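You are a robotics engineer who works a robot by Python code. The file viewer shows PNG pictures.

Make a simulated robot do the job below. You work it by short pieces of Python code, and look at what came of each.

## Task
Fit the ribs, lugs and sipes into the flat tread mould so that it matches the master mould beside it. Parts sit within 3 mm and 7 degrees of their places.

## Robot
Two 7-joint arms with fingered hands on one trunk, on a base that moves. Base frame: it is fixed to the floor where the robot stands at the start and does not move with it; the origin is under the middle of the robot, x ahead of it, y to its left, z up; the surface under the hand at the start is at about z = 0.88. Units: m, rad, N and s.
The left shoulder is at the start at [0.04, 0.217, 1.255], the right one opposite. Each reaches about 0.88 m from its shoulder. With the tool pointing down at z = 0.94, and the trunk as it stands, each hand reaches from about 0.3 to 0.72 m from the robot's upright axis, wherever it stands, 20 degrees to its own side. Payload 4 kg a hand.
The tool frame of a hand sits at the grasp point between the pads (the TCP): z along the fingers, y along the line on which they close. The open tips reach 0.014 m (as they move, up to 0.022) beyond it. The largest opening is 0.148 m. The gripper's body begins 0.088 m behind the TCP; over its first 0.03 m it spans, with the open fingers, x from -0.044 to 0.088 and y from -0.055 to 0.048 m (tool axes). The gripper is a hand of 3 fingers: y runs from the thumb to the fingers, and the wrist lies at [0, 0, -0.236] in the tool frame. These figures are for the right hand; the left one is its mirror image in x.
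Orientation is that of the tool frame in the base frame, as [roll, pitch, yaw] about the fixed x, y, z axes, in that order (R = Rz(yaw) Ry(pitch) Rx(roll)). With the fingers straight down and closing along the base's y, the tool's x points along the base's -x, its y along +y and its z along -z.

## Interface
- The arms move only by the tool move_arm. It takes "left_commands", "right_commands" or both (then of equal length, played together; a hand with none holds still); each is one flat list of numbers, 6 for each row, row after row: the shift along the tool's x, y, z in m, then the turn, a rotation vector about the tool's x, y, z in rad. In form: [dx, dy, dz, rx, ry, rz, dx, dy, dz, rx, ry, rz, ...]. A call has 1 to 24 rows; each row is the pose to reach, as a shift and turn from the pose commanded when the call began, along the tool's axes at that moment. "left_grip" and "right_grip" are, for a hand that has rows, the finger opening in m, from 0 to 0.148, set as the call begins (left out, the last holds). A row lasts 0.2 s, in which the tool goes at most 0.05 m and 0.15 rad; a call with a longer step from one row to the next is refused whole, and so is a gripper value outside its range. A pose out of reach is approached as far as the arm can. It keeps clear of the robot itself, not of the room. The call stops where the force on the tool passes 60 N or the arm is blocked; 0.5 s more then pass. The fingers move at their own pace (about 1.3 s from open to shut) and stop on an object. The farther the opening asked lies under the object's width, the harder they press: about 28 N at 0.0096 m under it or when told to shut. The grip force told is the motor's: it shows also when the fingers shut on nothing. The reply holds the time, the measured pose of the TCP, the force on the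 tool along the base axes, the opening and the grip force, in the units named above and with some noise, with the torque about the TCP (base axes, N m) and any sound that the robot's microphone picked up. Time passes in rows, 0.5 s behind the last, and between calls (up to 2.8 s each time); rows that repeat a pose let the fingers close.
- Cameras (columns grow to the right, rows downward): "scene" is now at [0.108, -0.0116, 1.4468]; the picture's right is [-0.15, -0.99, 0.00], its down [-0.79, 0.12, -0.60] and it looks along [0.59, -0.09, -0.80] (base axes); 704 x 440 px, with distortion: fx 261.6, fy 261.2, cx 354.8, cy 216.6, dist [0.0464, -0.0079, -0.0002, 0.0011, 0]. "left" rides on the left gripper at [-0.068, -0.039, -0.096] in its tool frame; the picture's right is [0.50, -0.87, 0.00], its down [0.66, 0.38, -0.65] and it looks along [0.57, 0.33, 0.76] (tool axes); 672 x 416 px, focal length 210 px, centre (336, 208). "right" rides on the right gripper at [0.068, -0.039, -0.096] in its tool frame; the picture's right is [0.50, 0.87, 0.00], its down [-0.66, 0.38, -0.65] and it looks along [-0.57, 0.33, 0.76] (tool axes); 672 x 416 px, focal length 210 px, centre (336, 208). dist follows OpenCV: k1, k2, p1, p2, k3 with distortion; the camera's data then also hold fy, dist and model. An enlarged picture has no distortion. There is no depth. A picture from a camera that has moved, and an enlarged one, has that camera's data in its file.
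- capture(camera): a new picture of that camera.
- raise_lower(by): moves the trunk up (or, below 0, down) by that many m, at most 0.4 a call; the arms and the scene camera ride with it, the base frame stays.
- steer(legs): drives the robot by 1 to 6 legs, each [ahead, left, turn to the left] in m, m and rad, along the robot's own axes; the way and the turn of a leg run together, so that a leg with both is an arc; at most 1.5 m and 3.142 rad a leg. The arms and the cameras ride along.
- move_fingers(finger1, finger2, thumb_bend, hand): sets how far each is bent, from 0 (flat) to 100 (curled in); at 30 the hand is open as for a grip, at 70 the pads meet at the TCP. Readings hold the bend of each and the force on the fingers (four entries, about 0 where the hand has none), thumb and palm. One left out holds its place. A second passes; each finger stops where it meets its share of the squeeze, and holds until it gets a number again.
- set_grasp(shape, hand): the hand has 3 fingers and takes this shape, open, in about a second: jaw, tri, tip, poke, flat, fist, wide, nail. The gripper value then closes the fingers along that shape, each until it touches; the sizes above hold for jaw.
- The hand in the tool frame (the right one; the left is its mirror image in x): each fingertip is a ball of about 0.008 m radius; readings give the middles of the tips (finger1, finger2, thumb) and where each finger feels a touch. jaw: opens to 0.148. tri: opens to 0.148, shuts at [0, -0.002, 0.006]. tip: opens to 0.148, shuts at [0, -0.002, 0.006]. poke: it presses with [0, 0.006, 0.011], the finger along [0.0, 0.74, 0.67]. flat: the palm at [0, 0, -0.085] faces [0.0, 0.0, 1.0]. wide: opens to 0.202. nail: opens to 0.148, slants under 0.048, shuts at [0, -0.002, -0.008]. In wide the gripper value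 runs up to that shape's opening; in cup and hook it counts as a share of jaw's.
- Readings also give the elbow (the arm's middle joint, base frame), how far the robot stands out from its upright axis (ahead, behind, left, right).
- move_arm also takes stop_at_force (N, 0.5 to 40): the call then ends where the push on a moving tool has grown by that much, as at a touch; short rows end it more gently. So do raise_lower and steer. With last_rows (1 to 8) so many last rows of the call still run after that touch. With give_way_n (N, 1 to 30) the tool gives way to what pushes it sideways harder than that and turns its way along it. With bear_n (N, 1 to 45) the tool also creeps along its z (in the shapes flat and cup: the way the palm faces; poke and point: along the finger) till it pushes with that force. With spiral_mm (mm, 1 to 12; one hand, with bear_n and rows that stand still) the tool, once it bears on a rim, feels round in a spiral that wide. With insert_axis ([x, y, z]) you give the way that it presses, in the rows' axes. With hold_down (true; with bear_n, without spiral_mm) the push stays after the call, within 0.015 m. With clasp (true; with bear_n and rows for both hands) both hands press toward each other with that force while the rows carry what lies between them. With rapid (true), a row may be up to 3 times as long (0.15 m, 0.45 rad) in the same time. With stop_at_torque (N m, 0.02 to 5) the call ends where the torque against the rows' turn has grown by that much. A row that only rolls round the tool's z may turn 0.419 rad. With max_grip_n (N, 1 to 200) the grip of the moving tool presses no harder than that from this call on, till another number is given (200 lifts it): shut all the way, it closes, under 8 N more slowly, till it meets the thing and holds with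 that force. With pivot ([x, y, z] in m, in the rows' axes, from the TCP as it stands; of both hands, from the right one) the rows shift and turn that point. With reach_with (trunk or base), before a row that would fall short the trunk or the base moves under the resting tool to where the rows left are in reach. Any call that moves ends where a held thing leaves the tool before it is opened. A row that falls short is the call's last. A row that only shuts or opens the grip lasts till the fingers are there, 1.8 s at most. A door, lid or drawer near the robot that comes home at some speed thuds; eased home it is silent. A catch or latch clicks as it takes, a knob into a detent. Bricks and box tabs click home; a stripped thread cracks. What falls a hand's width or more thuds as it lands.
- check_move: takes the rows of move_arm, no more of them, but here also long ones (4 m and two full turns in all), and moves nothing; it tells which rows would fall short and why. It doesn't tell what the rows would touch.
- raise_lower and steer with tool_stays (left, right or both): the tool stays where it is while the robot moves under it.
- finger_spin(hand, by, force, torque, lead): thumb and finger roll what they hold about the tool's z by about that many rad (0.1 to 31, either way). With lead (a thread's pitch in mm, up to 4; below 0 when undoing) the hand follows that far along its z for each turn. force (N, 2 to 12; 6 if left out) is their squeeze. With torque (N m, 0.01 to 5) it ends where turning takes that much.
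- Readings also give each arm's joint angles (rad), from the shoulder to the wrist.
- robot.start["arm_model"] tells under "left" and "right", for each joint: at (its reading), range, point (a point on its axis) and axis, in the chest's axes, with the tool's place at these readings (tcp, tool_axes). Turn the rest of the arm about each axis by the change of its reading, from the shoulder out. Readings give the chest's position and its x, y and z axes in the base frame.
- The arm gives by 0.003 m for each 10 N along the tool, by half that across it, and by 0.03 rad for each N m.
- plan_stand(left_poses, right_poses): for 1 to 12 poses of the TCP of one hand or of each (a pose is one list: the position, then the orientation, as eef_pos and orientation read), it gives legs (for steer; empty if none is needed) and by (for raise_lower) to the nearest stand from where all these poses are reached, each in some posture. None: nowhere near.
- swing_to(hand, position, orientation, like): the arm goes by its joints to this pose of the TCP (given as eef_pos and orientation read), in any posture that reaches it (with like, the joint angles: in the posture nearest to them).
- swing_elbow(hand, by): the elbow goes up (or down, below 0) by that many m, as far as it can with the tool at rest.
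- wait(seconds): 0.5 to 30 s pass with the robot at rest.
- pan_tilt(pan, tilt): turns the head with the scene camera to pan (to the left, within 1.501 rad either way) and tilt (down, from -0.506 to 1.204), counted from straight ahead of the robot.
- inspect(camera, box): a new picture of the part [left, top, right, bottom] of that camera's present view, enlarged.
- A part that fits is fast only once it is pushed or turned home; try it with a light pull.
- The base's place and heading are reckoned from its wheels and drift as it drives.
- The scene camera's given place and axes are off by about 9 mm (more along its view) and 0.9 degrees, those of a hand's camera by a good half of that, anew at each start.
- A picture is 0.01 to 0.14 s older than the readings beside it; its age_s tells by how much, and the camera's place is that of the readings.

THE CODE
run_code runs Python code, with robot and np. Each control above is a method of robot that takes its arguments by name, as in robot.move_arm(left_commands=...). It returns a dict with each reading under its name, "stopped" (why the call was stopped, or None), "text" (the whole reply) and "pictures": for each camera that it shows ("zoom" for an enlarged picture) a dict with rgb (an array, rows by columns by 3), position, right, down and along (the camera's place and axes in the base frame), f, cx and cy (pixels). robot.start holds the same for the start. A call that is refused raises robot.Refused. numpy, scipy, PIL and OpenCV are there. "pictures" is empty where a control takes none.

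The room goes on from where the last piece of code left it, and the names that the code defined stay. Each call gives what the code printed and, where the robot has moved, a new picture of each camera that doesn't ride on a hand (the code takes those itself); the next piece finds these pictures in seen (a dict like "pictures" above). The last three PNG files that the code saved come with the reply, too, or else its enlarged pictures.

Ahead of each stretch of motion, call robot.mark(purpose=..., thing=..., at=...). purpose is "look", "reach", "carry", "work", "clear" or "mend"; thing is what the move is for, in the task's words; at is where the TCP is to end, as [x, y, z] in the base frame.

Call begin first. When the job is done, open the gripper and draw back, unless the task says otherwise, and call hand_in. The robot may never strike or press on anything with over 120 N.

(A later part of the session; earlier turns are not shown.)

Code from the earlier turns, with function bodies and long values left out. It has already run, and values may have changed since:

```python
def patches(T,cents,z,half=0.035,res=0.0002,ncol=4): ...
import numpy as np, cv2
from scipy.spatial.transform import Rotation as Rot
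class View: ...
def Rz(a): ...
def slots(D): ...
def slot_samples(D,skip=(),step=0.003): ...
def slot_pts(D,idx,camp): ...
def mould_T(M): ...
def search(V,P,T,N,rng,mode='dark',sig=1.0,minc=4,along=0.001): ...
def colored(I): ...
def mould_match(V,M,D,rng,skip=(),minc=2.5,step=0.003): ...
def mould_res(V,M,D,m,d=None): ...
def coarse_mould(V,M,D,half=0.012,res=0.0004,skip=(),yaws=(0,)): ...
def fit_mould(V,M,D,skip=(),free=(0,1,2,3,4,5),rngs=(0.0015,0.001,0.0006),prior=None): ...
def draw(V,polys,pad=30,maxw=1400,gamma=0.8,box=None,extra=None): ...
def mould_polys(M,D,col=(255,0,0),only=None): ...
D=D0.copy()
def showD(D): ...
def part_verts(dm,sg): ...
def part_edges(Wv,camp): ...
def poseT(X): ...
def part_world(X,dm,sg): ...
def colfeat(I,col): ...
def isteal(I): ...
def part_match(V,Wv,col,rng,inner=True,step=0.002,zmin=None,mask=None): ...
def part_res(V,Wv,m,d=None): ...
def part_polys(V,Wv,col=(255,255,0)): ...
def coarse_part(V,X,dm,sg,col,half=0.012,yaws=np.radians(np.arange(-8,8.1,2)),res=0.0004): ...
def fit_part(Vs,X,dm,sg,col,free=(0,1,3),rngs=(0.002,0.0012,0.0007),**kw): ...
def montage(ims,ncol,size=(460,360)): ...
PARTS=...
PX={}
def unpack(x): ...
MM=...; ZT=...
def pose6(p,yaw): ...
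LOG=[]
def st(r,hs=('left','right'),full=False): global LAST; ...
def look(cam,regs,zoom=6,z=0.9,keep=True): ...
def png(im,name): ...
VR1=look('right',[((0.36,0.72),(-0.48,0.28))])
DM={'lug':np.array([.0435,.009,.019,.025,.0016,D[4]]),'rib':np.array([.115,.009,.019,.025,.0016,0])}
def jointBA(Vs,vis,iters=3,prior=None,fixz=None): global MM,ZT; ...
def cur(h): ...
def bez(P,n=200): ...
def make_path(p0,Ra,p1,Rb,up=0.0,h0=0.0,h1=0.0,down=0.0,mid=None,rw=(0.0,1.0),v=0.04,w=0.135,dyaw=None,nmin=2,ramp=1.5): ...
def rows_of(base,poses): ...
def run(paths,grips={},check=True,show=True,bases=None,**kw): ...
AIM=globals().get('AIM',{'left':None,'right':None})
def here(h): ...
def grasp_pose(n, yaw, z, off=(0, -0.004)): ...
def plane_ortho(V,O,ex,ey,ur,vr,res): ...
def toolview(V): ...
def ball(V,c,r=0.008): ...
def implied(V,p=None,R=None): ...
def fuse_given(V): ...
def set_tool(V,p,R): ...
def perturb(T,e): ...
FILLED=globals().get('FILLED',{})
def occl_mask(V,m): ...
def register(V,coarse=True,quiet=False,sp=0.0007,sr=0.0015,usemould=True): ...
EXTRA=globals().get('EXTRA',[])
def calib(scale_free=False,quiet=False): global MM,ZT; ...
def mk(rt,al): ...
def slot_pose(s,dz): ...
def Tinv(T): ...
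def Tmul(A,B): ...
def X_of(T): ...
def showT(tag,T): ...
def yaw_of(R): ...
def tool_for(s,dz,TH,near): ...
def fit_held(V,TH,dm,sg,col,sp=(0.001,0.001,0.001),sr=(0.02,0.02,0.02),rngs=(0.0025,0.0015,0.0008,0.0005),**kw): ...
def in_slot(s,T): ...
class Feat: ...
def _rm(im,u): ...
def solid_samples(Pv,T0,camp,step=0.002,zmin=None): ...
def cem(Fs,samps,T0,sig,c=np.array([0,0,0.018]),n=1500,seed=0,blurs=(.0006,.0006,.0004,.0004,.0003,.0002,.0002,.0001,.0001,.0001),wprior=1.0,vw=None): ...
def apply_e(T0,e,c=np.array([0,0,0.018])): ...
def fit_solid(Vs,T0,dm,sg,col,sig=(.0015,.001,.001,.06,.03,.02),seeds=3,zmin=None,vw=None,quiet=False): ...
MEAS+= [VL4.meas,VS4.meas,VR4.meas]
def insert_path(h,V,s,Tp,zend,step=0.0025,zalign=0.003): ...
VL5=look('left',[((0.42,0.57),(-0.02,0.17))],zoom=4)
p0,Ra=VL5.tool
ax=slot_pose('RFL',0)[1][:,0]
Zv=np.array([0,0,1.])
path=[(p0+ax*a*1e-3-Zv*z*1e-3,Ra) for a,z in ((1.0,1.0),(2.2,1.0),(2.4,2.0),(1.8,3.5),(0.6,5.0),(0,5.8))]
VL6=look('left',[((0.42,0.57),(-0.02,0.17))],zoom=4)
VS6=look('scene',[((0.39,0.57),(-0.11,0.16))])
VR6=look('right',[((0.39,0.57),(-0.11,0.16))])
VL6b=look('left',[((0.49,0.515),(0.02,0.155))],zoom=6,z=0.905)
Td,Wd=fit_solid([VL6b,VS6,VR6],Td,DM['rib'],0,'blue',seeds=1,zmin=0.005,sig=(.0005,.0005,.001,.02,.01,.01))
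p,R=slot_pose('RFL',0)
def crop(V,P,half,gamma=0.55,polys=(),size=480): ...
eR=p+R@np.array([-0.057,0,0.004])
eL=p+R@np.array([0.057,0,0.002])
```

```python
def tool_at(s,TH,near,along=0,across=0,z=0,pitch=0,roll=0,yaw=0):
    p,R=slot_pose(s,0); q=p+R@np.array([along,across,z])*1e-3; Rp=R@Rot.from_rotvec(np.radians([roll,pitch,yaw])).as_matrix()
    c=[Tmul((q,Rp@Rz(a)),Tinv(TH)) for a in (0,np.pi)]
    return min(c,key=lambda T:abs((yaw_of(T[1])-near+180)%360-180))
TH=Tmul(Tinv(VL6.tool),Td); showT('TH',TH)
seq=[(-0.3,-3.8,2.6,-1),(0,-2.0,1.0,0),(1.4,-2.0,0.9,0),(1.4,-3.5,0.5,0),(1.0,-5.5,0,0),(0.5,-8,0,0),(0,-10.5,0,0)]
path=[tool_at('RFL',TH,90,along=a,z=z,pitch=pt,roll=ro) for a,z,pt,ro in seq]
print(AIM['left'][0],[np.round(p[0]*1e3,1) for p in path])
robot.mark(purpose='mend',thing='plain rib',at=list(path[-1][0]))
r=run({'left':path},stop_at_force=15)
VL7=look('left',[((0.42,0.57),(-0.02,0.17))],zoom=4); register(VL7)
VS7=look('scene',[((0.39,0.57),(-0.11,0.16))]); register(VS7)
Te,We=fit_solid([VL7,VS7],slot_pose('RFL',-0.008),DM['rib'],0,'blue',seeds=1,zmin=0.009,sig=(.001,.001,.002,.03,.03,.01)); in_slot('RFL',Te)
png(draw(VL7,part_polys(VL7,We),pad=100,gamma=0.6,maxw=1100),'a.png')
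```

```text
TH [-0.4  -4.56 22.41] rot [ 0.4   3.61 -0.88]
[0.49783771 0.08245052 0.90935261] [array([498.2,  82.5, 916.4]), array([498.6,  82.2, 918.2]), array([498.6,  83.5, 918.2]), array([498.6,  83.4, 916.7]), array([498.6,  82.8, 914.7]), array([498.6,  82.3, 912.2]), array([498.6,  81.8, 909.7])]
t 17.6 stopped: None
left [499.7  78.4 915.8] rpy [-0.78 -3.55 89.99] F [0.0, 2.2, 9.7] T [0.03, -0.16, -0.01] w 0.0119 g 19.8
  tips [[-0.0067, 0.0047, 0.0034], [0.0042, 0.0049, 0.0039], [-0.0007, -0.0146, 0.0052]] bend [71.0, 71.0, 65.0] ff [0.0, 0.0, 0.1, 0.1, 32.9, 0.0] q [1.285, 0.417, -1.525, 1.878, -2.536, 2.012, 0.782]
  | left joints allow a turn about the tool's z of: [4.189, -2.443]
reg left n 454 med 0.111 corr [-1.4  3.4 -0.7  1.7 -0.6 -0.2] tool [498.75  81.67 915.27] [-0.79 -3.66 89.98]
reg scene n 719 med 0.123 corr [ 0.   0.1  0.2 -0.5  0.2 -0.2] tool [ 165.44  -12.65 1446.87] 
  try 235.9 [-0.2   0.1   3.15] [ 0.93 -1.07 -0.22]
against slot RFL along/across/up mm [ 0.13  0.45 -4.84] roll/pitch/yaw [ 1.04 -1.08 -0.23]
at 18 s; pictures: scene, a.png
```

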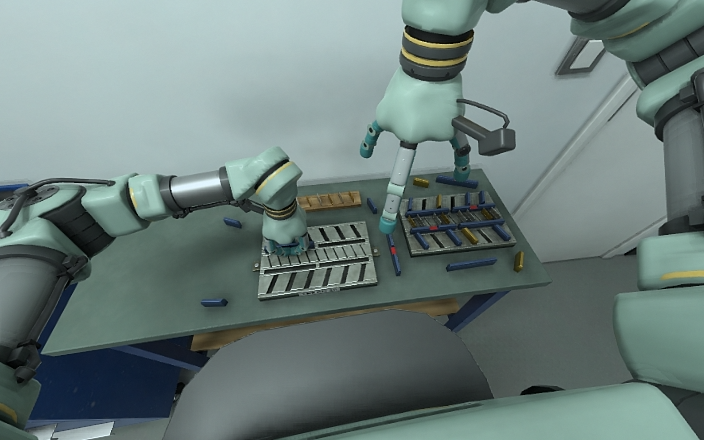

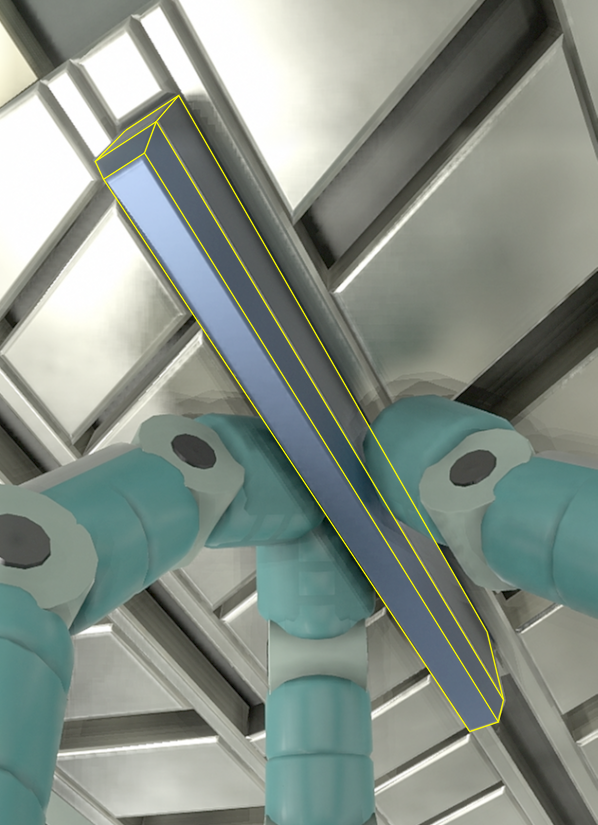

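```python
for l in LOG[-6:]: print(l['t'],l.get('left_touch'),l['left_finger forces'],l['left_wrist_force'],l['left_wrist_torque'],l['left_eef_pos'])
MEAS+= [VL5.meas,VL7.meas]
calib(True); 
VR7=look('right',[((0.39,0.57),(-0.11,0.16))]); register(VR7)
p,R=VL7.tool; tips=np.array(LAST['left_fingertips'])@R.T+p
png(np.hstack([crop(V,p+R@np.array([0,-0.004,0.008]),0.035,polys=[(ball(V,c),(255,0,0)) for c in tips],size=490) for V in (VL7,VS7,VR7)]),'a.png')
```

```text
7.4 [[-0.0097, -0.0013, 0.0054], [0.0066, -0.0007, 0.0061], [-0.0009, -0.0109, 0.0061]] [0.3, 2.3, 0.0, 0.0, 2.8, 0.0] [-0.4, -1.0, 0.2] [-0.04, -0.02, 0.04] [0.5101, 0.2366, 0.9003]
10.8 [None, None, [0.0003, -0.01, 0.0054]] [0.1, 0.0, 0.0, 0.0, 17.3, 0.1] [0.2, -0.9, -2.0] [-0.02, 0.0, 0.03] [0.4993, 0.0831, 0.9306]
13.1 [None, None, [-0.0001, -0.0101, 0.0059]] [0.0, 0.0, 0.0, 0.0, 22.4, 0.0] [-1.1, 0.1, -0.6] [-0.03, 0.01, 0.01] [0.499, 0.0799, 0.9157]
14.3 [None, None, [0.0006, -0.0114, 0.0066]] [0.0, 0.1, 0.0, 0.0, 28.7, 0.0] [0.0, 3.9, 10.4] [0.03, -0.07, 0.07] [0.4989, 0.0798, 0.9153]
15.8 [None, None, [0.0007, -0.0111, 0.0065]] [0.0, 0.0, 0.0, 0.1, 30.2, 0.1] [-0.1, 2.5, 10.7] [0.0, -0.05, 0.04] [0.499, 0.0802, 0.9152]
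17.6 [None, None, [0.0, -0.012, 0.0081]] [0.0, 0.0, 0.1, 0.1, 32.9, 0.0] [0.0, 2.2, 9.7] [0.03, -0.16, -0.01] [0.4997, 0.0784, 0.9158]
mould [478.58  21.18 899.72] -0.96 sd [0.55 0.6  1.52 2.43] scale -0.0021+-0.0027
scene [ 5.5 -7.3 -0.1 -3.6  6.2  0.9] sd [1.4 1.2 1.8 1.2 1.8 2.1]
left [-1.2 -0.7 -3.6  1.9  0.9 -5. ] sd [0.3 0.9 1.2 0.6 1.7 1.9]
right [-0.3 -1.7 -0.8  2.7 -6.2  3.2] sd [1.2 1.2 1.5 1.2 1.9 2. ]
rms view corr [0.25 0.35 0.28 0.51 0.53 0.22]
reg right n 723 med 0.155 corr [ 0.2  0.6  0.1  0.   0.3 -0.9] tool [ 418.75 -129.7  1190.89] [ 0.17  0.09 -0.08]
at 18 s; pictures: a.png
```

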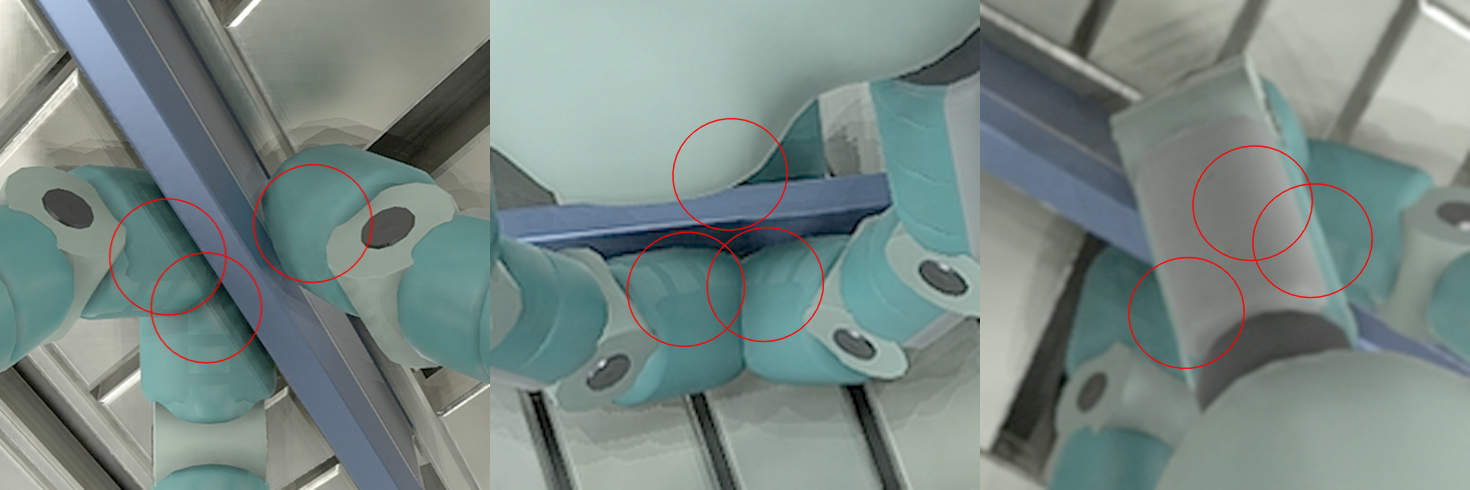

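```python
pA,RA=AIM['left']; path=[(pA+Zv*0.005,RA),(pA+Zv*0.007,RA),(pA+Zv*0.007,RA)]
robot.mark(purpose='clear',thing='plain rib',at=list(path[-1][0]))
r=run({'left':path},{'left':0.026})
EXTRA.append(lambda x:[(x[2]-0.9021)/0.0007])
calib(True); calib()
VL8=look('left',[((0.42,0.57),(-0.02,0.17))],zoom=4); register(VL8)
VS8=look('scene',[((0.39,0.57),(-0.11,0.16))]); register(VS8)
Te,We=fit_solid([VL8,VS8],slot_pose('RFL',-0.008),DM['rib'],0,'blue',seeds=1,zmin=0.009,sig=(.001,.001,.002,.03,.03,.01)); in_slot('RFL',Te)
png(draw(VL8,part_polys(VL8,We),pad=100,gamma=0.6,maxw=1100),'a.png')
```

```text
t 18.9 stopped: None
left [499.8  76.8 917. ] rpy [-0.49 -3.67 89.93] F [-0.4, 0.4, 1.8] T [-0.03, -0.02, -0.02] w 0.0271 g 0.1
  tips [[-0.0173, 0.0093, 0.0055], [0.0167, 0.0099, 0.0051], [0.0003, -0.0206, 0.0055]] bend [64.0, 64.0, 62.0] ff [0.0, 2.1, 0.1, 0.0, 0.0, 0.0] q [1.288, 0.414, -1.524, 1.876, -2.527, 2.018, 0.78]
  | left joints allow a turn about the tool's z of: [4.189, -2.443]
mould [478.77  21.45 901.68] -0.99 sd [0.53 0.56 0.64 2.4 ] scale -0.0036+-0.0025
scene [ 5.  -8.4 -0.8 -3.6  6.5  1.4] sd [1.3 0.9 1.7 1.2 1.8 2.1]
left [-1.1  0.3 -5.   1.9  0.6 -4.6] sd [0.3 0.6 0.6 0.6 1.6 1.9]
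right [ 0.1 -0.4 -1.4  2.6 -6.5  3.6] sd [1.1 0.8 1.4 1.2 1.9 2. ]
rms view corr [0.26 0.36 0.29 0.53 0.53 0.21]
mould [478.36  20.87 901.51] -0.96 sd [0.45 0.4  0.62 2.39] scale -0.0000+-0.0000
scene [ 6.  -8.4 -3.  -3.6  6.3  1. ] sd [1.1 0.9 0.8 1.2 1.8 2.1]
left [-1.3  0.6 -5.2  1.9  0.9 -4.9] sd [0.3 0.5 0.6 0.6 1.6 1.9]
right [-0.6 -0.6 -3.2  2.7 -6.3  3.3] sd [1.  0.8 0.7 1.2 1.9 2. ]
rms view corr [0.25 0.36 0.3  0.5  0.53 0.22]
reg left n 485 med 0.096 corr [ 0.4  0.3 -0.   0.2  0.2  0.6] tool [499.8   77.49 917.01] [-0.41 -3.65 89.87]
reg scene n 701 med 0.128 corr [ 0.   0.1  0.2 -0.4  0.1 -0.1] tool [ 166.75  -12.66 1446.76] 
  try 226.9 [-0.09 -0.01 -1.38] [-1.01  0.02 -0.01]
against slot RFL along/across/up mm [-0.13 -0.57 -9.42] roll/pitch/yaw [-1.55 -0.03  0.01]
at 19 s; pictures: scene, a.png
```

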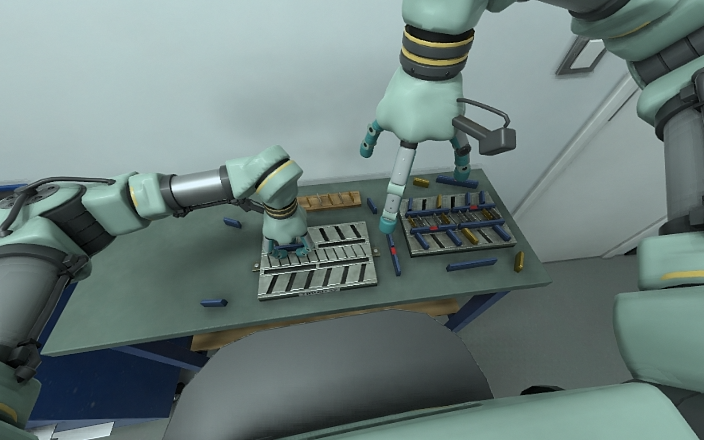

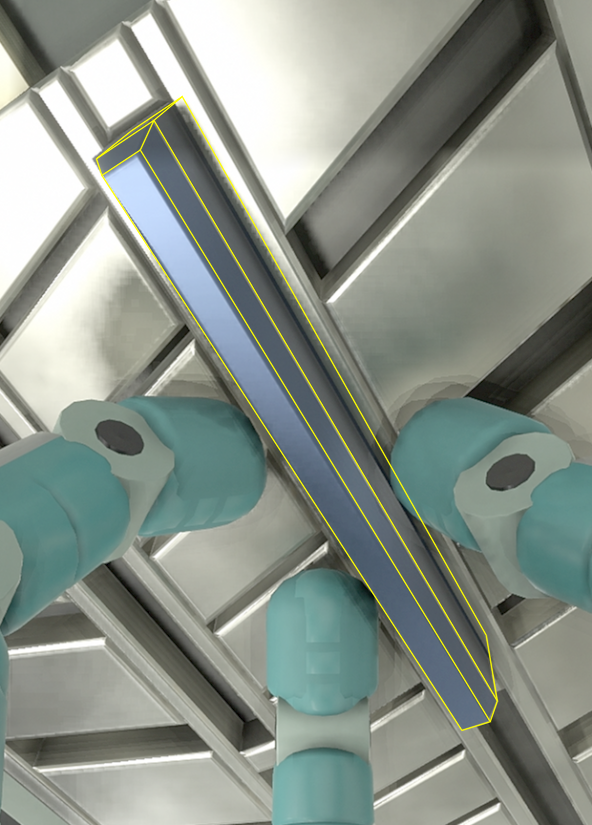

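```python
MEAS.append(VL8.meas); AIM['left']=VL8.tool
OFF=(0,-0.005); HOV=0.060; GZ=0.0215
def pyaw(n,near): 
    a=np.degrees(PX[n][3]); return a+180*round((near-a)/180)
pl,Rl=grasp_pose('n1',pyaw('n1',65),ZT+HOV,OFF); pr,Rr=grasp_pose('ribA',pyaw('ribA',0),ZT+HOV,OFF)
pathL=make_path(*here('left'),pl,Rl,up=0.02,h0=0.04,h1=0.03,rw=(0.05,0.9))
pathR=make_path(*cur('right'),pr,Rr,h1=0.06,nmin=len(pathL)); print(len(pathL),len(pathR),ZT)
robot.mark(purpose='reach',thing='rib with the red mark',at=list(pr))
r=run({'left':pathL,'right':pathR},{'right':0.028})
def around(n,h=0.035):
    X=PX[n]; L=DM[PARTS[n][0]][0]/2; ex=abs(np.cos(X[3]))*L+0.012; ey=abs(np.sin(X[3]))*L+0.012
    return ((X[0]-ex,X[0]+ex),(X[1]-ey,X[1]+ey))
MREG=((0.395,0.56),(-0.105,0.15))
VR9=look('right',[around('ribA'),MREG],zoom=4); register(VR9)
VL9=look('left',[around('n1'),MREG],zoom=4); register(VL9)
VS9=look('scene',[((0.36,0.70),(-0.48,0.16))]); register(VS9)
MEAS+=[VR9.meas,VL9.meas,VS9.meas]; calib()
for V in (VR9,VL9,VS9): register(V,coarse=False)
def locate(n,Vs,sig=(.002,.002,.0003,1e-5,1e-5,.02),seeds=1):
    k,sg,col=PARTS[n][:3]; X0=PX[n].copy(); X0[2]=ZT
    T,W=fit_solid(Vs,poseT(X0),DM[k],sg,col,sig=sig,seeds=seeds); X=X_of(T); print(n,np.round(X[:3]*1e3,2),round(np.degrees(X[3]),2),'ZT',round(ZT*1e3,2)); PX[n]=np.r_[X[:4],0,0]; return W
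W=locate('ribA',[VR9])
p,R=VR9.tool; tips=np.array(LAST['right_fingertips'])@R.T+p
png(draw(VR9,part_polys(VR9,W)+[(ball(VR9,c),(255,0,0)) for c in tips],pad=60,gamma=0.7,maxw=1200),'a.png')
```

```text
8 8 0.8799942936390944
t 21.9 stopped: None
left [608.9 234.4 939.1] rpy [ 3.000e-02 -6.000e-02  6.484e+01] F [-0.1, -1.2, -0.3] T [-0.02, 0.02, 0.01] w 0.0247 g 0.1
  tips [[-0.0185, 0.0092, 0.0064], [0.0188, 0.01, 0.0057], [0.0003, -0.0206, 0.0055]] bend [63.0, 63.0, 63.0] ff [0.0, 0.0, 0.1, 0.1, 0.0, 0.1] q [1.414, 0.677, -1.562, 1.524, -2.244, 1.777, -0.14]
right [ 465.1 -155.4  940.2] rpy [-0.03 -0.11 -0.61] F [0.0, -0.3, 0.7] T [-0.02, 0.0, 0.0] w 0.0271 g 0.1
  tips [[0.0176, 0.0099, 0.0054], [-0.0183, 0.0101, 0.006], [-0.0006, -0.0213, 0.0057]] bend [63.0, 63.0, 63.0] ff [0.0, 0.0, 0.0, 0.0, 0.0, 0.0] q [1.34, 0.688, -1.543, 2.128, -2.402, 1.901, 2.409]
  | left joints allow a turn about the tool's z of: [2.967, -3.491]
  | right joints allow a turn about the tool's z of: [1.047, -5.76]
reg right n 339 med 0.126 corr [-0.8  0.6  1.6  2.5 -0.9 -0.9] tool [ 464.77 -153.81  942.24] [ 0.1  -0.19 -0.62]
reg left n 204 med 0.122 corr [ 0.3  0.1 -0.5 -0.4 -0.1  0.5] tool [608.48 234.29 938.94] [ 0.00e+00 -3.00e-02  6.49e+01]
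reg scene n 798 med 0.155 corr [-0.2 -0.4  0.2  0.2 -0.1  0.3] tool [ 167.03  -12.55 1446.71] 
mould [478.32  20.8  901.5 ] -0.97 sd [0.42 0.38 0.62 2.07] scale 0.0000+-0.0000
scene [ 6.3 -8.4 -3.1 -3.6  6.   1.1] sd [1.  0.8 0.7 1.  1.5 1.8]
left [-1.2  0.6 -5.2  1.9  1.  -4.9] sd [0.3 0.5 0.6 0.5 1.4 1.6]
right [-0.3 -0.5 -3.8  1.9 -6.3  3.9] sd [0.9 0.7 0.7 0.9 1.6 1.7]
rms view corr [0.28 0.34 0.44 0.71 0.45 0.29]
reg right n 338 med 0.130 corr [-0.6  0.3  1.1  1.8 -0.8 -0.8] tool [ 465.02 -154.08  941.77] [ 0.06 -0.19 -0.61]
reg left n 204 med 0.126 corr [ 0.3  0.1 -0.5 -0.4 -0.1  0.4] tool [608.41 234.27 939.03] [ 1.000e-02 -3.000e-02  6.489e+01]
reg scene n 796 med 0.152 corr [-0.1 -0.3  0.1  0.2 -0.1  0.2] tool [ 167.07  -12.49 1446.63] 
  try 197.1 [-0.35 -0.08  0.12] [-0.   -0.   -0.19]
ribA [ 464.17 -162.15  880.12] -0.94 ZT 879.98
at 22 s; pictures: scene, a.png
```

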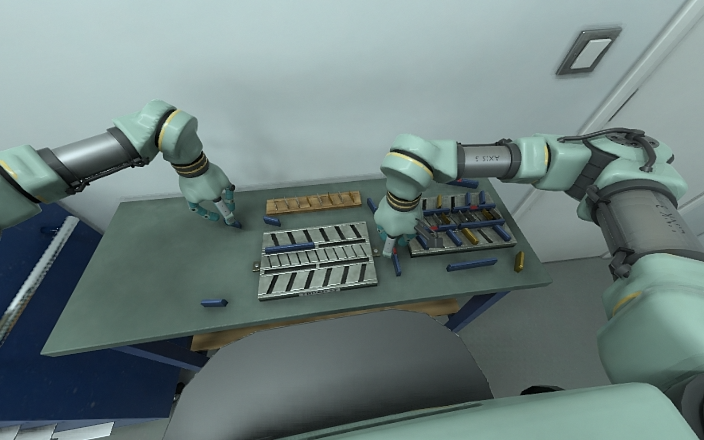

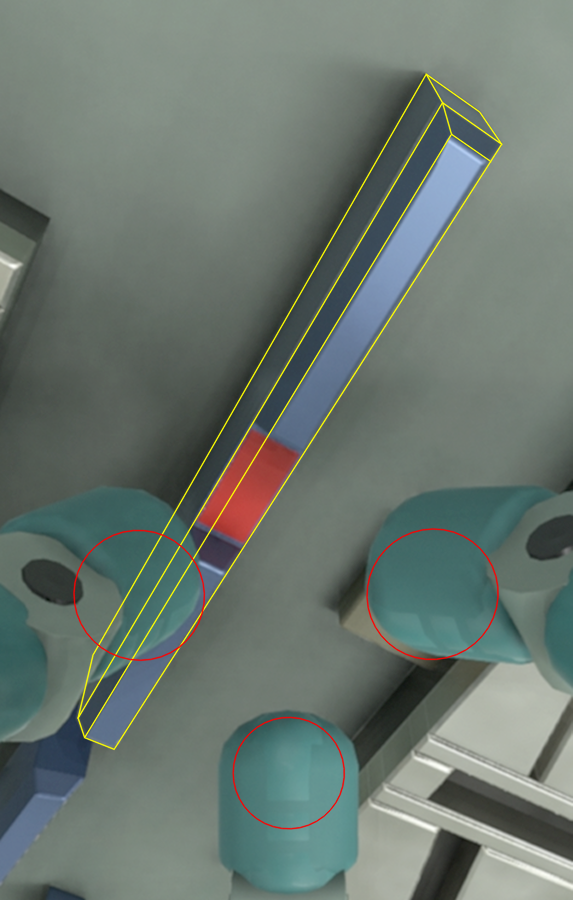

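```python
def redpos(V,X):
    p,R=poseT(X); us=np.arange(-0.05,0.05,0.0002); P=p+us[:,None]*R[:,0]+np.array([0,0,0.019]); I,ok=V.samp(V.proj(P)); red=(I[:,0]>1.8*I[:,1])&ok
    return us[red].min()*1e3,us[red].max()*1e3
print('red span',redpos(VR9,PX['ribA']),redpos(VR1,PX['ribA']))
TH_NOM={'left':None,'right':None}
def grasp(h,n,V,near,thing,gz=GZ,off=OFF,force=18):
    p,R=V.tool; p=p.copy(); p[2]=0.5*(p[2]+V.given[0][2]); AIM[h]=(p,R)
    pg,Rg=grasp_pose(n,pyaw(n,near),ZT+gz,off)
    robot.mark(purpose='reach',thing=thing,at=list(pg))
    run({h:make_path(*here(h),pg,Rg,down=0.02,v=0.03)},show=False)
    r=run({h:[(pg,Rg)]},{h:0.0},max_grip_n=force); print('  touch',r.get(h+'_touch'))
    return Tmul(Tinv((pg,Rg)),poseT(np.r_[PX[n][:2],ZT,PX[n][3]]))
def carry(h,s,TH,near,thing,dz=0.006,pitch=0,along=0,**kw):
    Tg=tool_at(s,TH,near,z=dz*1e3,pitch=pitch,along=along); a=dict(up=0.02,h0=0.05,h1=0.04,down=0.012,rw=(0.08,0.92)); a.update(kw)
    path=make_path(*here(h),*Tg,**a); print('rows',len(path))
    robot.mark(purpose='carry',thing=thing,at=list(Tg[0])); return run({h:path})
def measure(h,s,n,TH,others=('scene',),zoom=5,zmin=None,sig=(.0015,.001,.001,.05,.03,.02),seeds=2,meas=True):
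    k,sg,col=PARTS[n][:3]
    V=look(h,[MREG],zoom=zoom); register(V); Vs=[V]
    for c in others: U=look(c,[MREG]); register(U); Vs.append(U)
    if meas and V.meas is not None: MEAS.append(V.meas)
    T,W=fit_solid(Vs,Tmul(V.tool,TH),DM[k],sg,col,sig=sig,seeds=seeds,zmin=zmin); in_slot(s,T); TH=Tmul(Tinv(V.tool),T); showT('TH',TH)
    ims=[draw(U,part_polys(U,W)+mould_polys(MM,D,only=[s]),pad=int(0.008*U.f/np.linalg.norm(U.p-T[0])),gamma=0.65,maxw=1000) for U in Vs]
    png(montage(ims,len(ims),(1400//len(ims),700)),'a.png')
    return V,T,TH
TH=grasp('right','ribA',VR9,0,'rib with the red mark',gz=0.0205)
carry('right','RNL',TH,90,'rib with the red mark')
V,T,TH=measure('right','RNL','ribA',TH,others=('scene','left'))
```

```text
red span (np.float64(-8.800000000000253), np.float64(8.99999999999964)) (np.float64(-12.000000000000233), np.float64(5.59999999999966))
t 23.0 stopped: None
right [ 464.2 -158.2  900.7] rpy [-0.15  0.17 -1.12] F [0.2, -0.5, -0.6] T [-0.02, 0.0, 0.02] w 0.0275 g 0.1
  | right joints allow a turn about the tool's z of: [0.873, -5.934]
t 24.2 stopped: None
right [ 464.3 -157.9  900.9] rpy [-0.15  0.17 -1.12] F [-0.2, 0.9, -0.7] T [-0.01, 0.0, -0.01] w 0.0096 g 16.6
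  tips [[0.0131, 0.0072, 0.0057], [-0.0077, 0.0051, 0.0073], [0.0002, -0.0161, 0.0057]] bend [66.0, 68.0, 66.0] ff [0.5, 2.7, 0.0, 0.0, 2.9, 0.0] q [1.258, 0.693, -1.569, 2.089, -2.463, 1.838, 2.416]
  | right joints allow a turn about the tool's z of: [0.873, -5.934]
  touch [[0.0126, 0.0004, 0.0062], [-0.0083, -0.0003, 0.0074], [0.0004, -0.009, 0.006]]
rows 17
t 28.8 stopped: None
right [449.1  81.6 926.3] rpy [2.000e-02 1.100e-01 8.867e+01] F [0.0, 0.1, -1.9] T [0.0, -0.01, 0.02] w 0.0106 g 18.1
  tips [[0.0059, 0.0061, 0.0029], [-0.0052, 0.0057, 0.004], [0.0005, -0.0146, 0.006]] bend [71.0, 71.0, 66.0] ff [0.0, 17.4, 0.0, 0.1, 17.4, 0.0] q [1.477, 0.017, -1.754, 1.751, -2.217, 1.691, 1.262]
  | right joints allow a turn about the tool's z of: [2.094, -4.363]
reg right n 280 med 0.127 corr [ 0.3 -0.7  1.4 -0.9 -0.4 -0. ] tool [448.18  80.76 928.82] [5.000e-02 2.000e-01 8.868e+01]
reg scene n 586 med 0.132 corr [ 0.1  0.2  0.1 -0.3  0.3 -0.2] tool [ 167.9   -10.24 1446.65] 
reg left n 184 med 0.074 corr [-0.4  0.1 -0.1  0.8  0.1  0.5] tool [609.1  235.56 938.84] [2.000e-02 4.000e-02 6.486e+01]
  try 403.3 [-0.63  0.27 -0.4 ] [ 2.73 -0.49  1.24]
  try 403.2 [-0.63  0.27 -0.39] [ 2.72 -0.5   1.23]
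against slot RNL along/across/up mm [-3.19  1.23  6.43] roll/pitch/yaw [ 2.78 -0.31  0.88]
TH [ 0.49 -3.86 20.88] rot [ 2.74 -0.51  1.23]
at 29 s; pictures: scene, a.png
```

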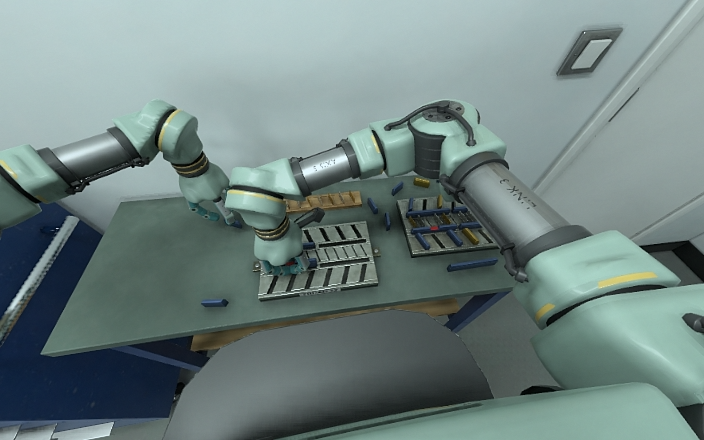

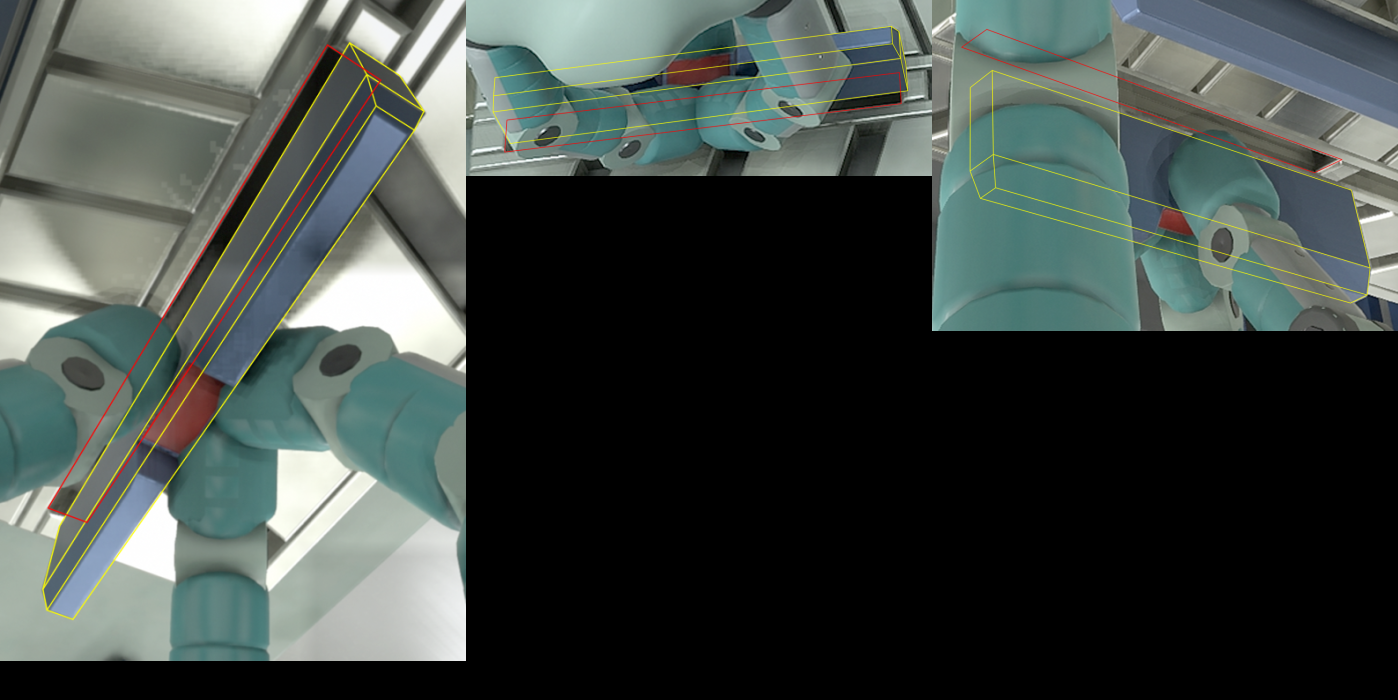

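```python
def insert(h,s,V,T,TH,thing,zend,sgn=None,pitch=1.0,back=0.8,lean=1.3,force=10,across=0.0):
    q,rv=in_slot(s,T); q=q*1e3; near=yaw_of(V.tool[1]); AIM[h]=V.tool
    if sgn is None: sgn=1 if q[0]<0 else -1
    half={'R':57.5,'F':21.7,'N':21.7,'S':16}[s[0]]; dl=half*np.tan(np.radians(pitch))
    seq=[]; ztop=dl+0.7
    n=max(2,int(np.ceil((q[2]-ztop)/2.5)))
    for k in range(1,n+1):
        u=k/n; ul=1-(1-u)**2
        seq.append(dict(along=q[0]*(1-ul)-sgn*back*ul,across=q[1]*(1-ul)+across*ul,z=q[2]+(ztop-q[2])*u,pitch=rv[1]*(1-ul)+sgn*pitch*ul,roll=rv[0]*(1-ul),yaw=rv[2]*(1-ul)))
    z1=dl-2.5
    for a,z,pt in ((-back,(ztop+z1)/2,1),(-back*0.7,z1,1),(lean,z1-0.5,0.8),(lean,z1-2.0,0.3),(lean*0.6,(z1-2+zend)/2,0),(lean*0.2,zend,0)):
        seq.append(dict(along=sgn*a,across=across,z=z,pitch=sgn*pitch*pt))
    path=[tool_at(s,TH,near,**k) for k in seq]
    robot.mark(purpose='carry',thing=thing,at=list(path[-1][0])); r=run({h:path},stop_at_force=force); print('  touch',r.get(h+'_touch')); return r
insert('right','RNL',V,T,TH,'rib with the red mark',-6.3)
FILLED['RNL']='ribA'
V,T,TH=measure('right','RNL','ribA',TH,others=('scene','left'),zmin=0.006,seeds=1,sig=(.001,.001,.001,.03,.04,.01),meas=False)
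```

```text
against slot RNL along/across/up mm [-3.19  1.23  6.43] roll/pitch/yaw [ 2.78 -0.31  0.88]
t 30.6 stopped: None
right [447.8  84.4 915.9] rpy [-2.33  0.52 87.98] F [0.6, -1.7, 1.3] T [-0.06, 0.0, -0.02] w 0.0103 g 18.5
  tips [[0.0073, 0.0057, 0.0032], [-0.0045, 0.0068, 0.0041], [0.0005, -0.0146, 0.006]] bend [71.0, 71.0, 67.0] ff [0.0, 0.1, 0.0, 0.0, 21.5, 0.0] q [1.464, -0.003, -1.78, 1.754, -2.271, 1.684, 1.316]
  | right joints allow a turn about the tool's z of: [2.094, -4.538]
  touch [None, None, [-0.0004, -0.0103, 0.0062]]
reg right n 241 med 0.127 corr [-0.1 -0.6  1.7 -0.1 -0.  -0.5] tool [448.31  84.32 917.7 ] [-2.37  0.52 87.95]
reg scene n 572 med 0.127 corr [ 0.1  0.1  0.1 -0.4  0.2 -0.1] tool [ 167.64  -10.67 1446.58] 
reg left n 136 med 0.055 corr [ 0.  -0.1  0.4 -0.2  0.1  0.2] tool [608.9  235.78 939.45] [-6.000e-02  1.000e-02  6.485e+01]
  try 237.8 [-0.25  0.05  0.1 ] [-0.37 -0.87 -0.05]
against slot RNL along/across/up mm [ 0.19  0.23 -4.41] roll/pitch/yaw [ 0.02 -0.82  0.1 ]
TH [ 0.49 -3.94 20.79] rot [ 2.4  -1.36  1.15]
at 31 s; pictures: scene, a.png
```

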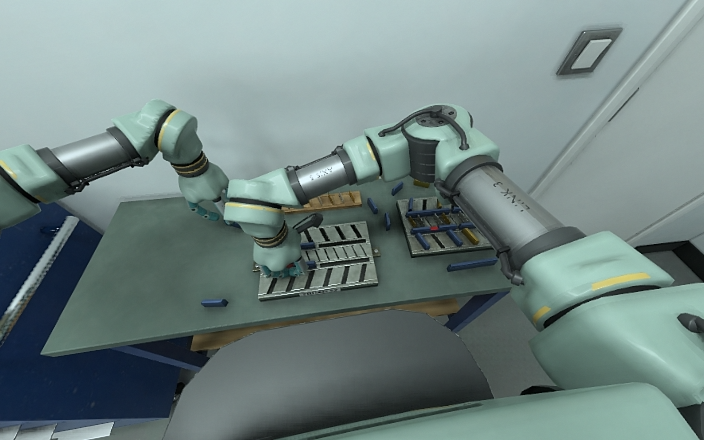

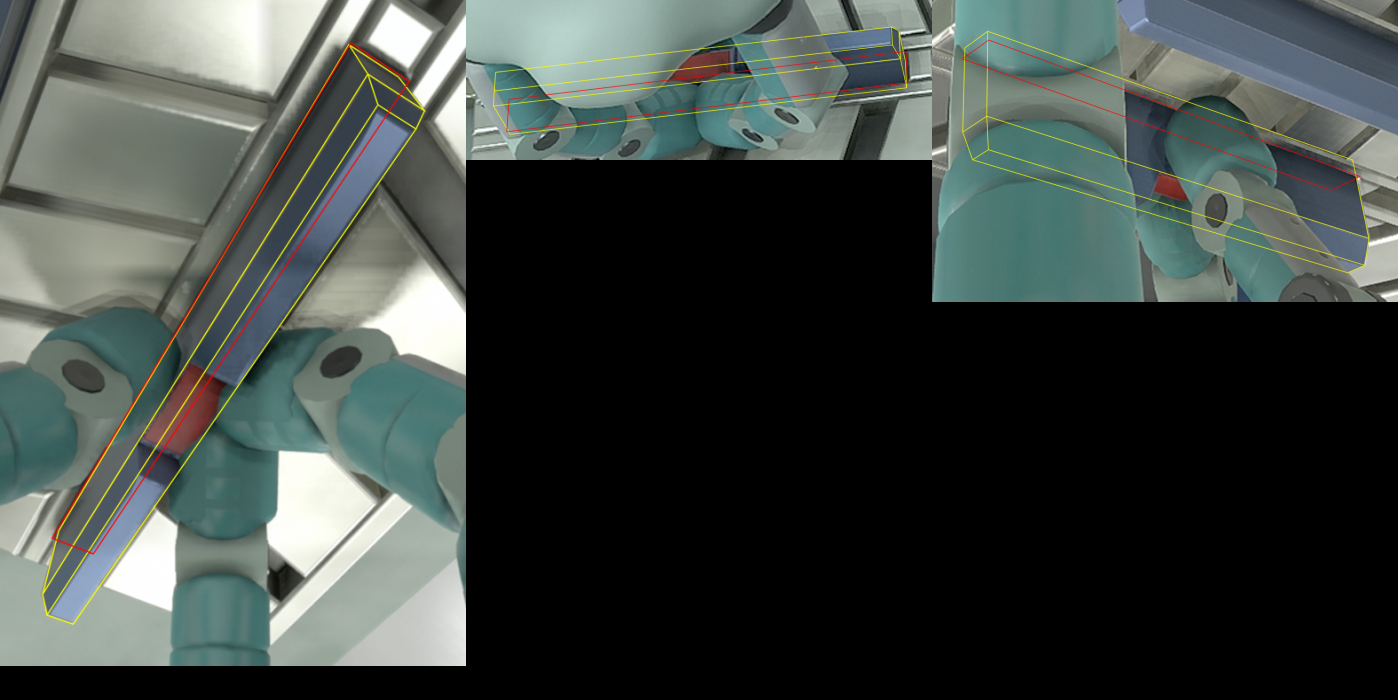

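```python
MEAS.append(V.meas); x=calib(True)
def goto_part(h,n,near,thing,open_=0.028,first=True,hov=None,extra={},grips={},**kw):
    p,R=grasp_pose(n,pyaw(n,near),ZT+(hov or HOV),OFF); a=dict(up=0.018,h0=0.05,h1=0.04,rw=(0.08,0.9)); a.update(kw)
    path=([here(h)] if first else [])+make_path(*here(h),p,R,**a); print('rows',len(path))
    robot.mark(purpose='reach',thing=thing,at=list(p)); return run({h:path,**extra},{h:open_,**grips})
def check_seated(Vs,slots_,show=True,name='b.png'):
    ims=[]
    for s in slots_:
        k,sg,col=PARTS[FILLED[s]][:3]
        T,W=fit_solid(Vs,slot_pose(s,-0.009),DM[k],sg,col,seeds=1,zmin=0.0105,sig=(.0007,.0007,.002,.02,.02,.008),quiet=True); in_slot(s,T)
        ims+=[draw(U,[(W[[a,b]],(255,255,0)) for a,b,_,_ in part_edges(W,U.pose()[0]) if a>=4],pad=30,gamma=0.7,maxw=700) for U in Vs]
    if show: png(montage(ims,2,(700,330)),name)
goto_part('right','ribP',90,'plain rib')
V=look('right',[around('ribP')],zoom=4); register(V,usemould=False)
VS=look('scene',[MREG]); register(VS); check_seated([VS],['RFL','RNL'])
W=locate('ribP',[V]); png(draw(V,part_polys(V,W),pad=60,gamma=0.7,maxw=900),'a.png')
```

```text
mould [478.09  20.77 901.44] -1.01 sd [0.27 0.26 0.62 1.33] scale 0.0015+-0.0011
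scene [ 6.3 -8.3 -4.2 -3.6  6.5  1.7] sd [0.7 0.8 0.9 1.  1.2 1.3]
left [-1.3  0.6 -5.4  1.9  0.5 -4.3] sd [0.3 0.5 0.6 0.5 1.  1.1]
right [-0.  -0.3 -4.9  2.3 -7.1  4.5] sd [0.4 0.5 0.6 0.8 1.1 1.2]
rms view corr [0.29 0.32 0.49 0.65 0.44 0.31]
rows 15
t 36.6 stopped: None
right [ 404.  -335.3  938.5] rpy [9.000e-02 0.000e+00 9.096e+01] F [0.5, 0.5, -0.4] T [0.0, 0.01, 0.0] w 0.0283 g 0.0
  tips [[0.0181, 0.0106, 0.0065], [-0.0193, 0.0103, 0.0058], [0.0006, -0.0218, 0.0057]] bend [62.0, 62.0, 62.0] ff [0.1, 0.1, 0.0, 0.1, 0.0, 0.1] q [1.662, 1.243, -1.988, 2.286, -2.227, 1.552, 0.595]
  | right joints allow a turn about the tool's z of: [2.443, -3.665]
reg right n 0 med 0.000 corr [0. 0. 0. 0. 0. 0.] tool [ 403.21 -335.1   939.24] [ 1.000e-01 -4.000e-02  9.095e+01]
reg scene n 719 med 0.145 corr [-0.  -0.2  0.2 -0.1  0.1  0.2] tool [ 166.47  -13.36 1446.11] 
against slot RFL along/across/up mm [-0.12  0.97 -9.07] roll/pitch/yaw [ 1.32 -0.05  0.15]
against slot RNL along/across/up mm [-0.07  1.18 -9.7 ] roll/pitch/yaw [ 2.18 -0.32  0.19]
  try 196.1 [ 1.17  0.61 -0.22] [0.   0.   0.07]
ribP [ 405.95 -334.74  879.76] 91.01 ZT 879.98
at 37 s; pictures: scene, b.png, a.png
```

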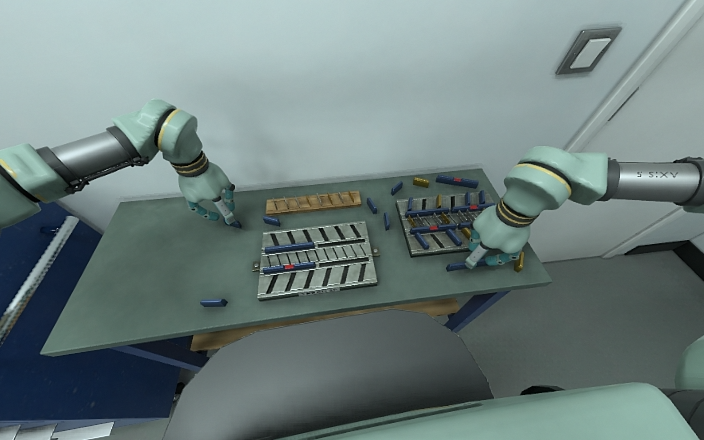

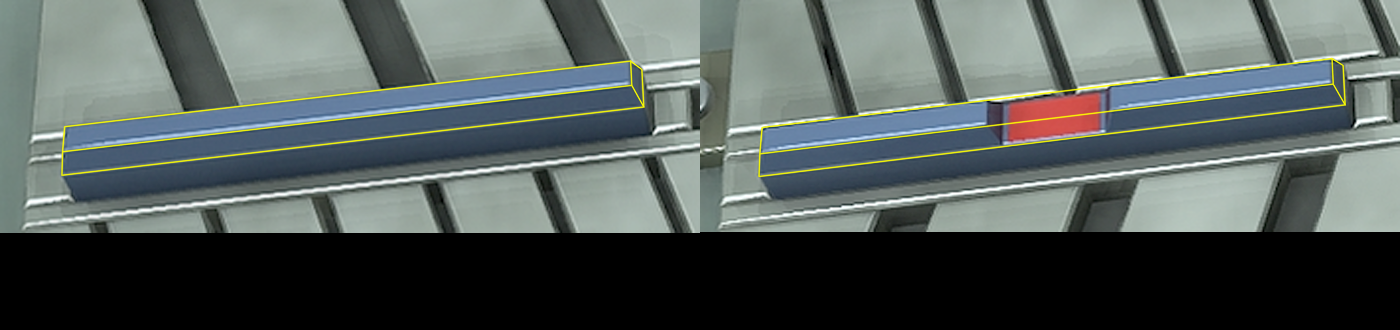

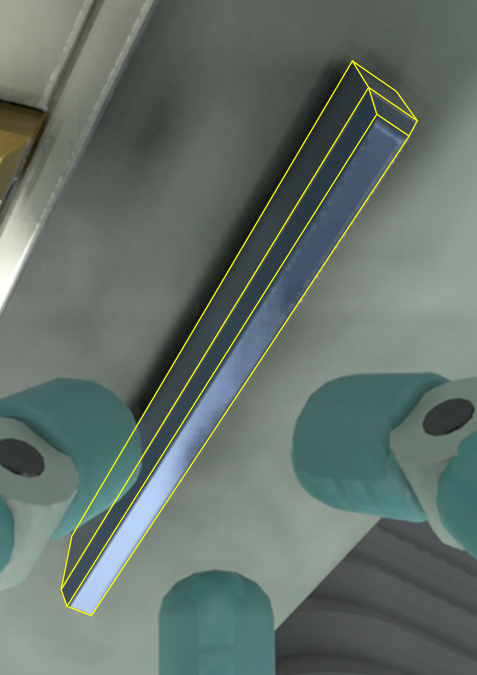

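```python
calib(); register(V,usemould=False); W=locate('ribP',[V])
def grasp(h,n,V,near,thing,gz=GZ,off=OFF,force=18,open_=None):
    p,R=V.tool; p=p.copy(); p[2]=0.5*(p[2]+V.given[0][2]); AIM[h]=(p,R)
    pg,Rg=grasp_pose(n,pyaw(n,near),ZT+gz,off)
    robot.mark(purpose='reach',thing=thing,at=list(pg))
    run({h:make_path(*here(h),pg,Rg,down=0.02,v=0.03)},{h:open_},show=False)
    r=run({h:[(pg,Rg)]},{h:0.0},max_grip_n=force); print('  touch',r.get(h+'_touch'))
    TH=Tmul(Tinv((pg,Rg)),poseT(np.r_[PX[n][:2],ZT,PX[n][3]]))
    return TH[0]+np.array([0,0.001,0]),Rot.from_rotvec([-np.radians(2.0),0,0]).as_matrix()@TH[1]
TH=grasp('right','ribP',V,90,'plain rib',open_=0.022); showT('TH',TH)
carry('right','RNR',TH,90,'plain rib',up=0.03,h0=0.045,along=-1.0,pitch=0.5)
V,T,TH=measure('right','RNR','ribP',TH,others=('scene','left'))
```

```text
mould [478.1   20.88 901.47] -1.01 sd [0.27 0.25 0.62 1.34] scale 0.0000+-0.0000
scene [ 6.1 -8.1 -3.2 -3.6  6.5  1.7] sd [0.7 0.7 0.6 1.  1.2 1.3]
left [-1.2  0.6 -5.1  1.9  0.5 -4.4] sd [0.3 0.5 0.6 0.5 1.  1.1]
right [ 0.1 -0.3 -4.5  2.3 -7.1  4.4] sd [0.4 0.5 0.6 0.8 1.1 1.2]
rms view corr [0.29 0.31 0.56 0.67 0.44 0.3 ]
reg right n 0 med 0.000 corr [0. 0. 0. 0. 0. 0.] tool [ 403.21 -335.1   939.24] [ 1.000e-01 -4.000e-02  9.095e+01]
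  try 194.7 [-0.12 -0.05  0.04] [-0.   -0.   -0.19]
ribP [ 405.51 -334.69  879.97] 90.77 ZT 879.95
t 38.0 stopped: None
right [ 400.3 -336.7  901.5] rpy [9.000e-02 0.000e+00 9.096e+01] F [-0.6, -0.3, -0.6] T [0.0, 0.0, 0.0] w 0.0216 g 0.0
  | right joints allow a turn about the tool's z of: [2.443, -3.84]
t 39.0 stopped: None
right [ 399.9 -336.5  901.6] rpy [9.000e-02 0.000e+00 9.096e+01] F [0.3, -0.8, -0.1] T [0.01, -0.02, 0.0] w 0.0096 g 13.2
  tips [[0.0068, 0.0042, 0.0068], [-0.0113, 0.007, 0.0051], [-0.0001, -0.0178, 0.0069]] bend [69.0, 67.0, 66.0] ff [1.9, 0.0, 0.0, 0.0, 1.2, 0.1] q [1.555, 1.223, -2.005, 2.255, -2.292, 1.459, 0.649]
  | right joints allow a turn about the tool's z of: [2.443, -3.84]
  touch [[0.0062, -0.0015, 0.0072], None, [-0.0005, -0.0109, 0.007]]
TH [ 0.  -4.  21.5] rot [ 2.  0. -0.]
rows 13
t 42.8 stopped: None
right [444.3 -42.  927.3] rpy [-1.81  0.23 89.24] F [0.5, 0.1, -3.0] T [0.02, 0.02, -0.02] w 0.0093 g 18.2
  tips [[0.0058, 0.0041, 0.0053], [-0.0061, 0.0037, 0.0044], [0.0005, -0.0148, 0.0065]] bend [71.0, 71.0, 66.0] ff [0.0, 0.1, 0.0, 0.1, 16.2, 0.1] q [1.513, 0.351, -1.805, 2.082, -2.281, 1.663, 1.272]
  | right joints allow a turn about the tool's z of: [2.269, -4.538]
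reg right n 382 med 0.106 corr [-0.2 -0.7  0.3 -1.  -0.7  0.3] tool [443.87 -42.6  928.11] [-1.86  0.25 89.28]
reg scene n 399 med 0.157 corr [-0.  -0.  -0.3 -0.1 -0.2  0.2] tool [ 167.6   -11.41 1442.32] 
reg left n 175 med 0.121 corr [ 0.4 -0.3  0.7 -1.   0.8  1.6] tool [608.98 235.56 939.12] [1.000e-02 7.000e-02 6.494e+01]
  try 484.3 [ 0.95 -1.71  1.29] [ 0.06  0.39 -0.11]
  try 484.3 [ 0.95 -1.71  1.29] [ 0.06  0.4  -0.11]
against slot RNR along/across/up mm [-1.24  0.66  6.57] roll/pitch/yaw [0.23 0.7  0.19]
TH [-0.83 -5.73 20.26] rot [ 2.09  0.45 -0.09]
at 43 s; pictures: scene, a.png
```

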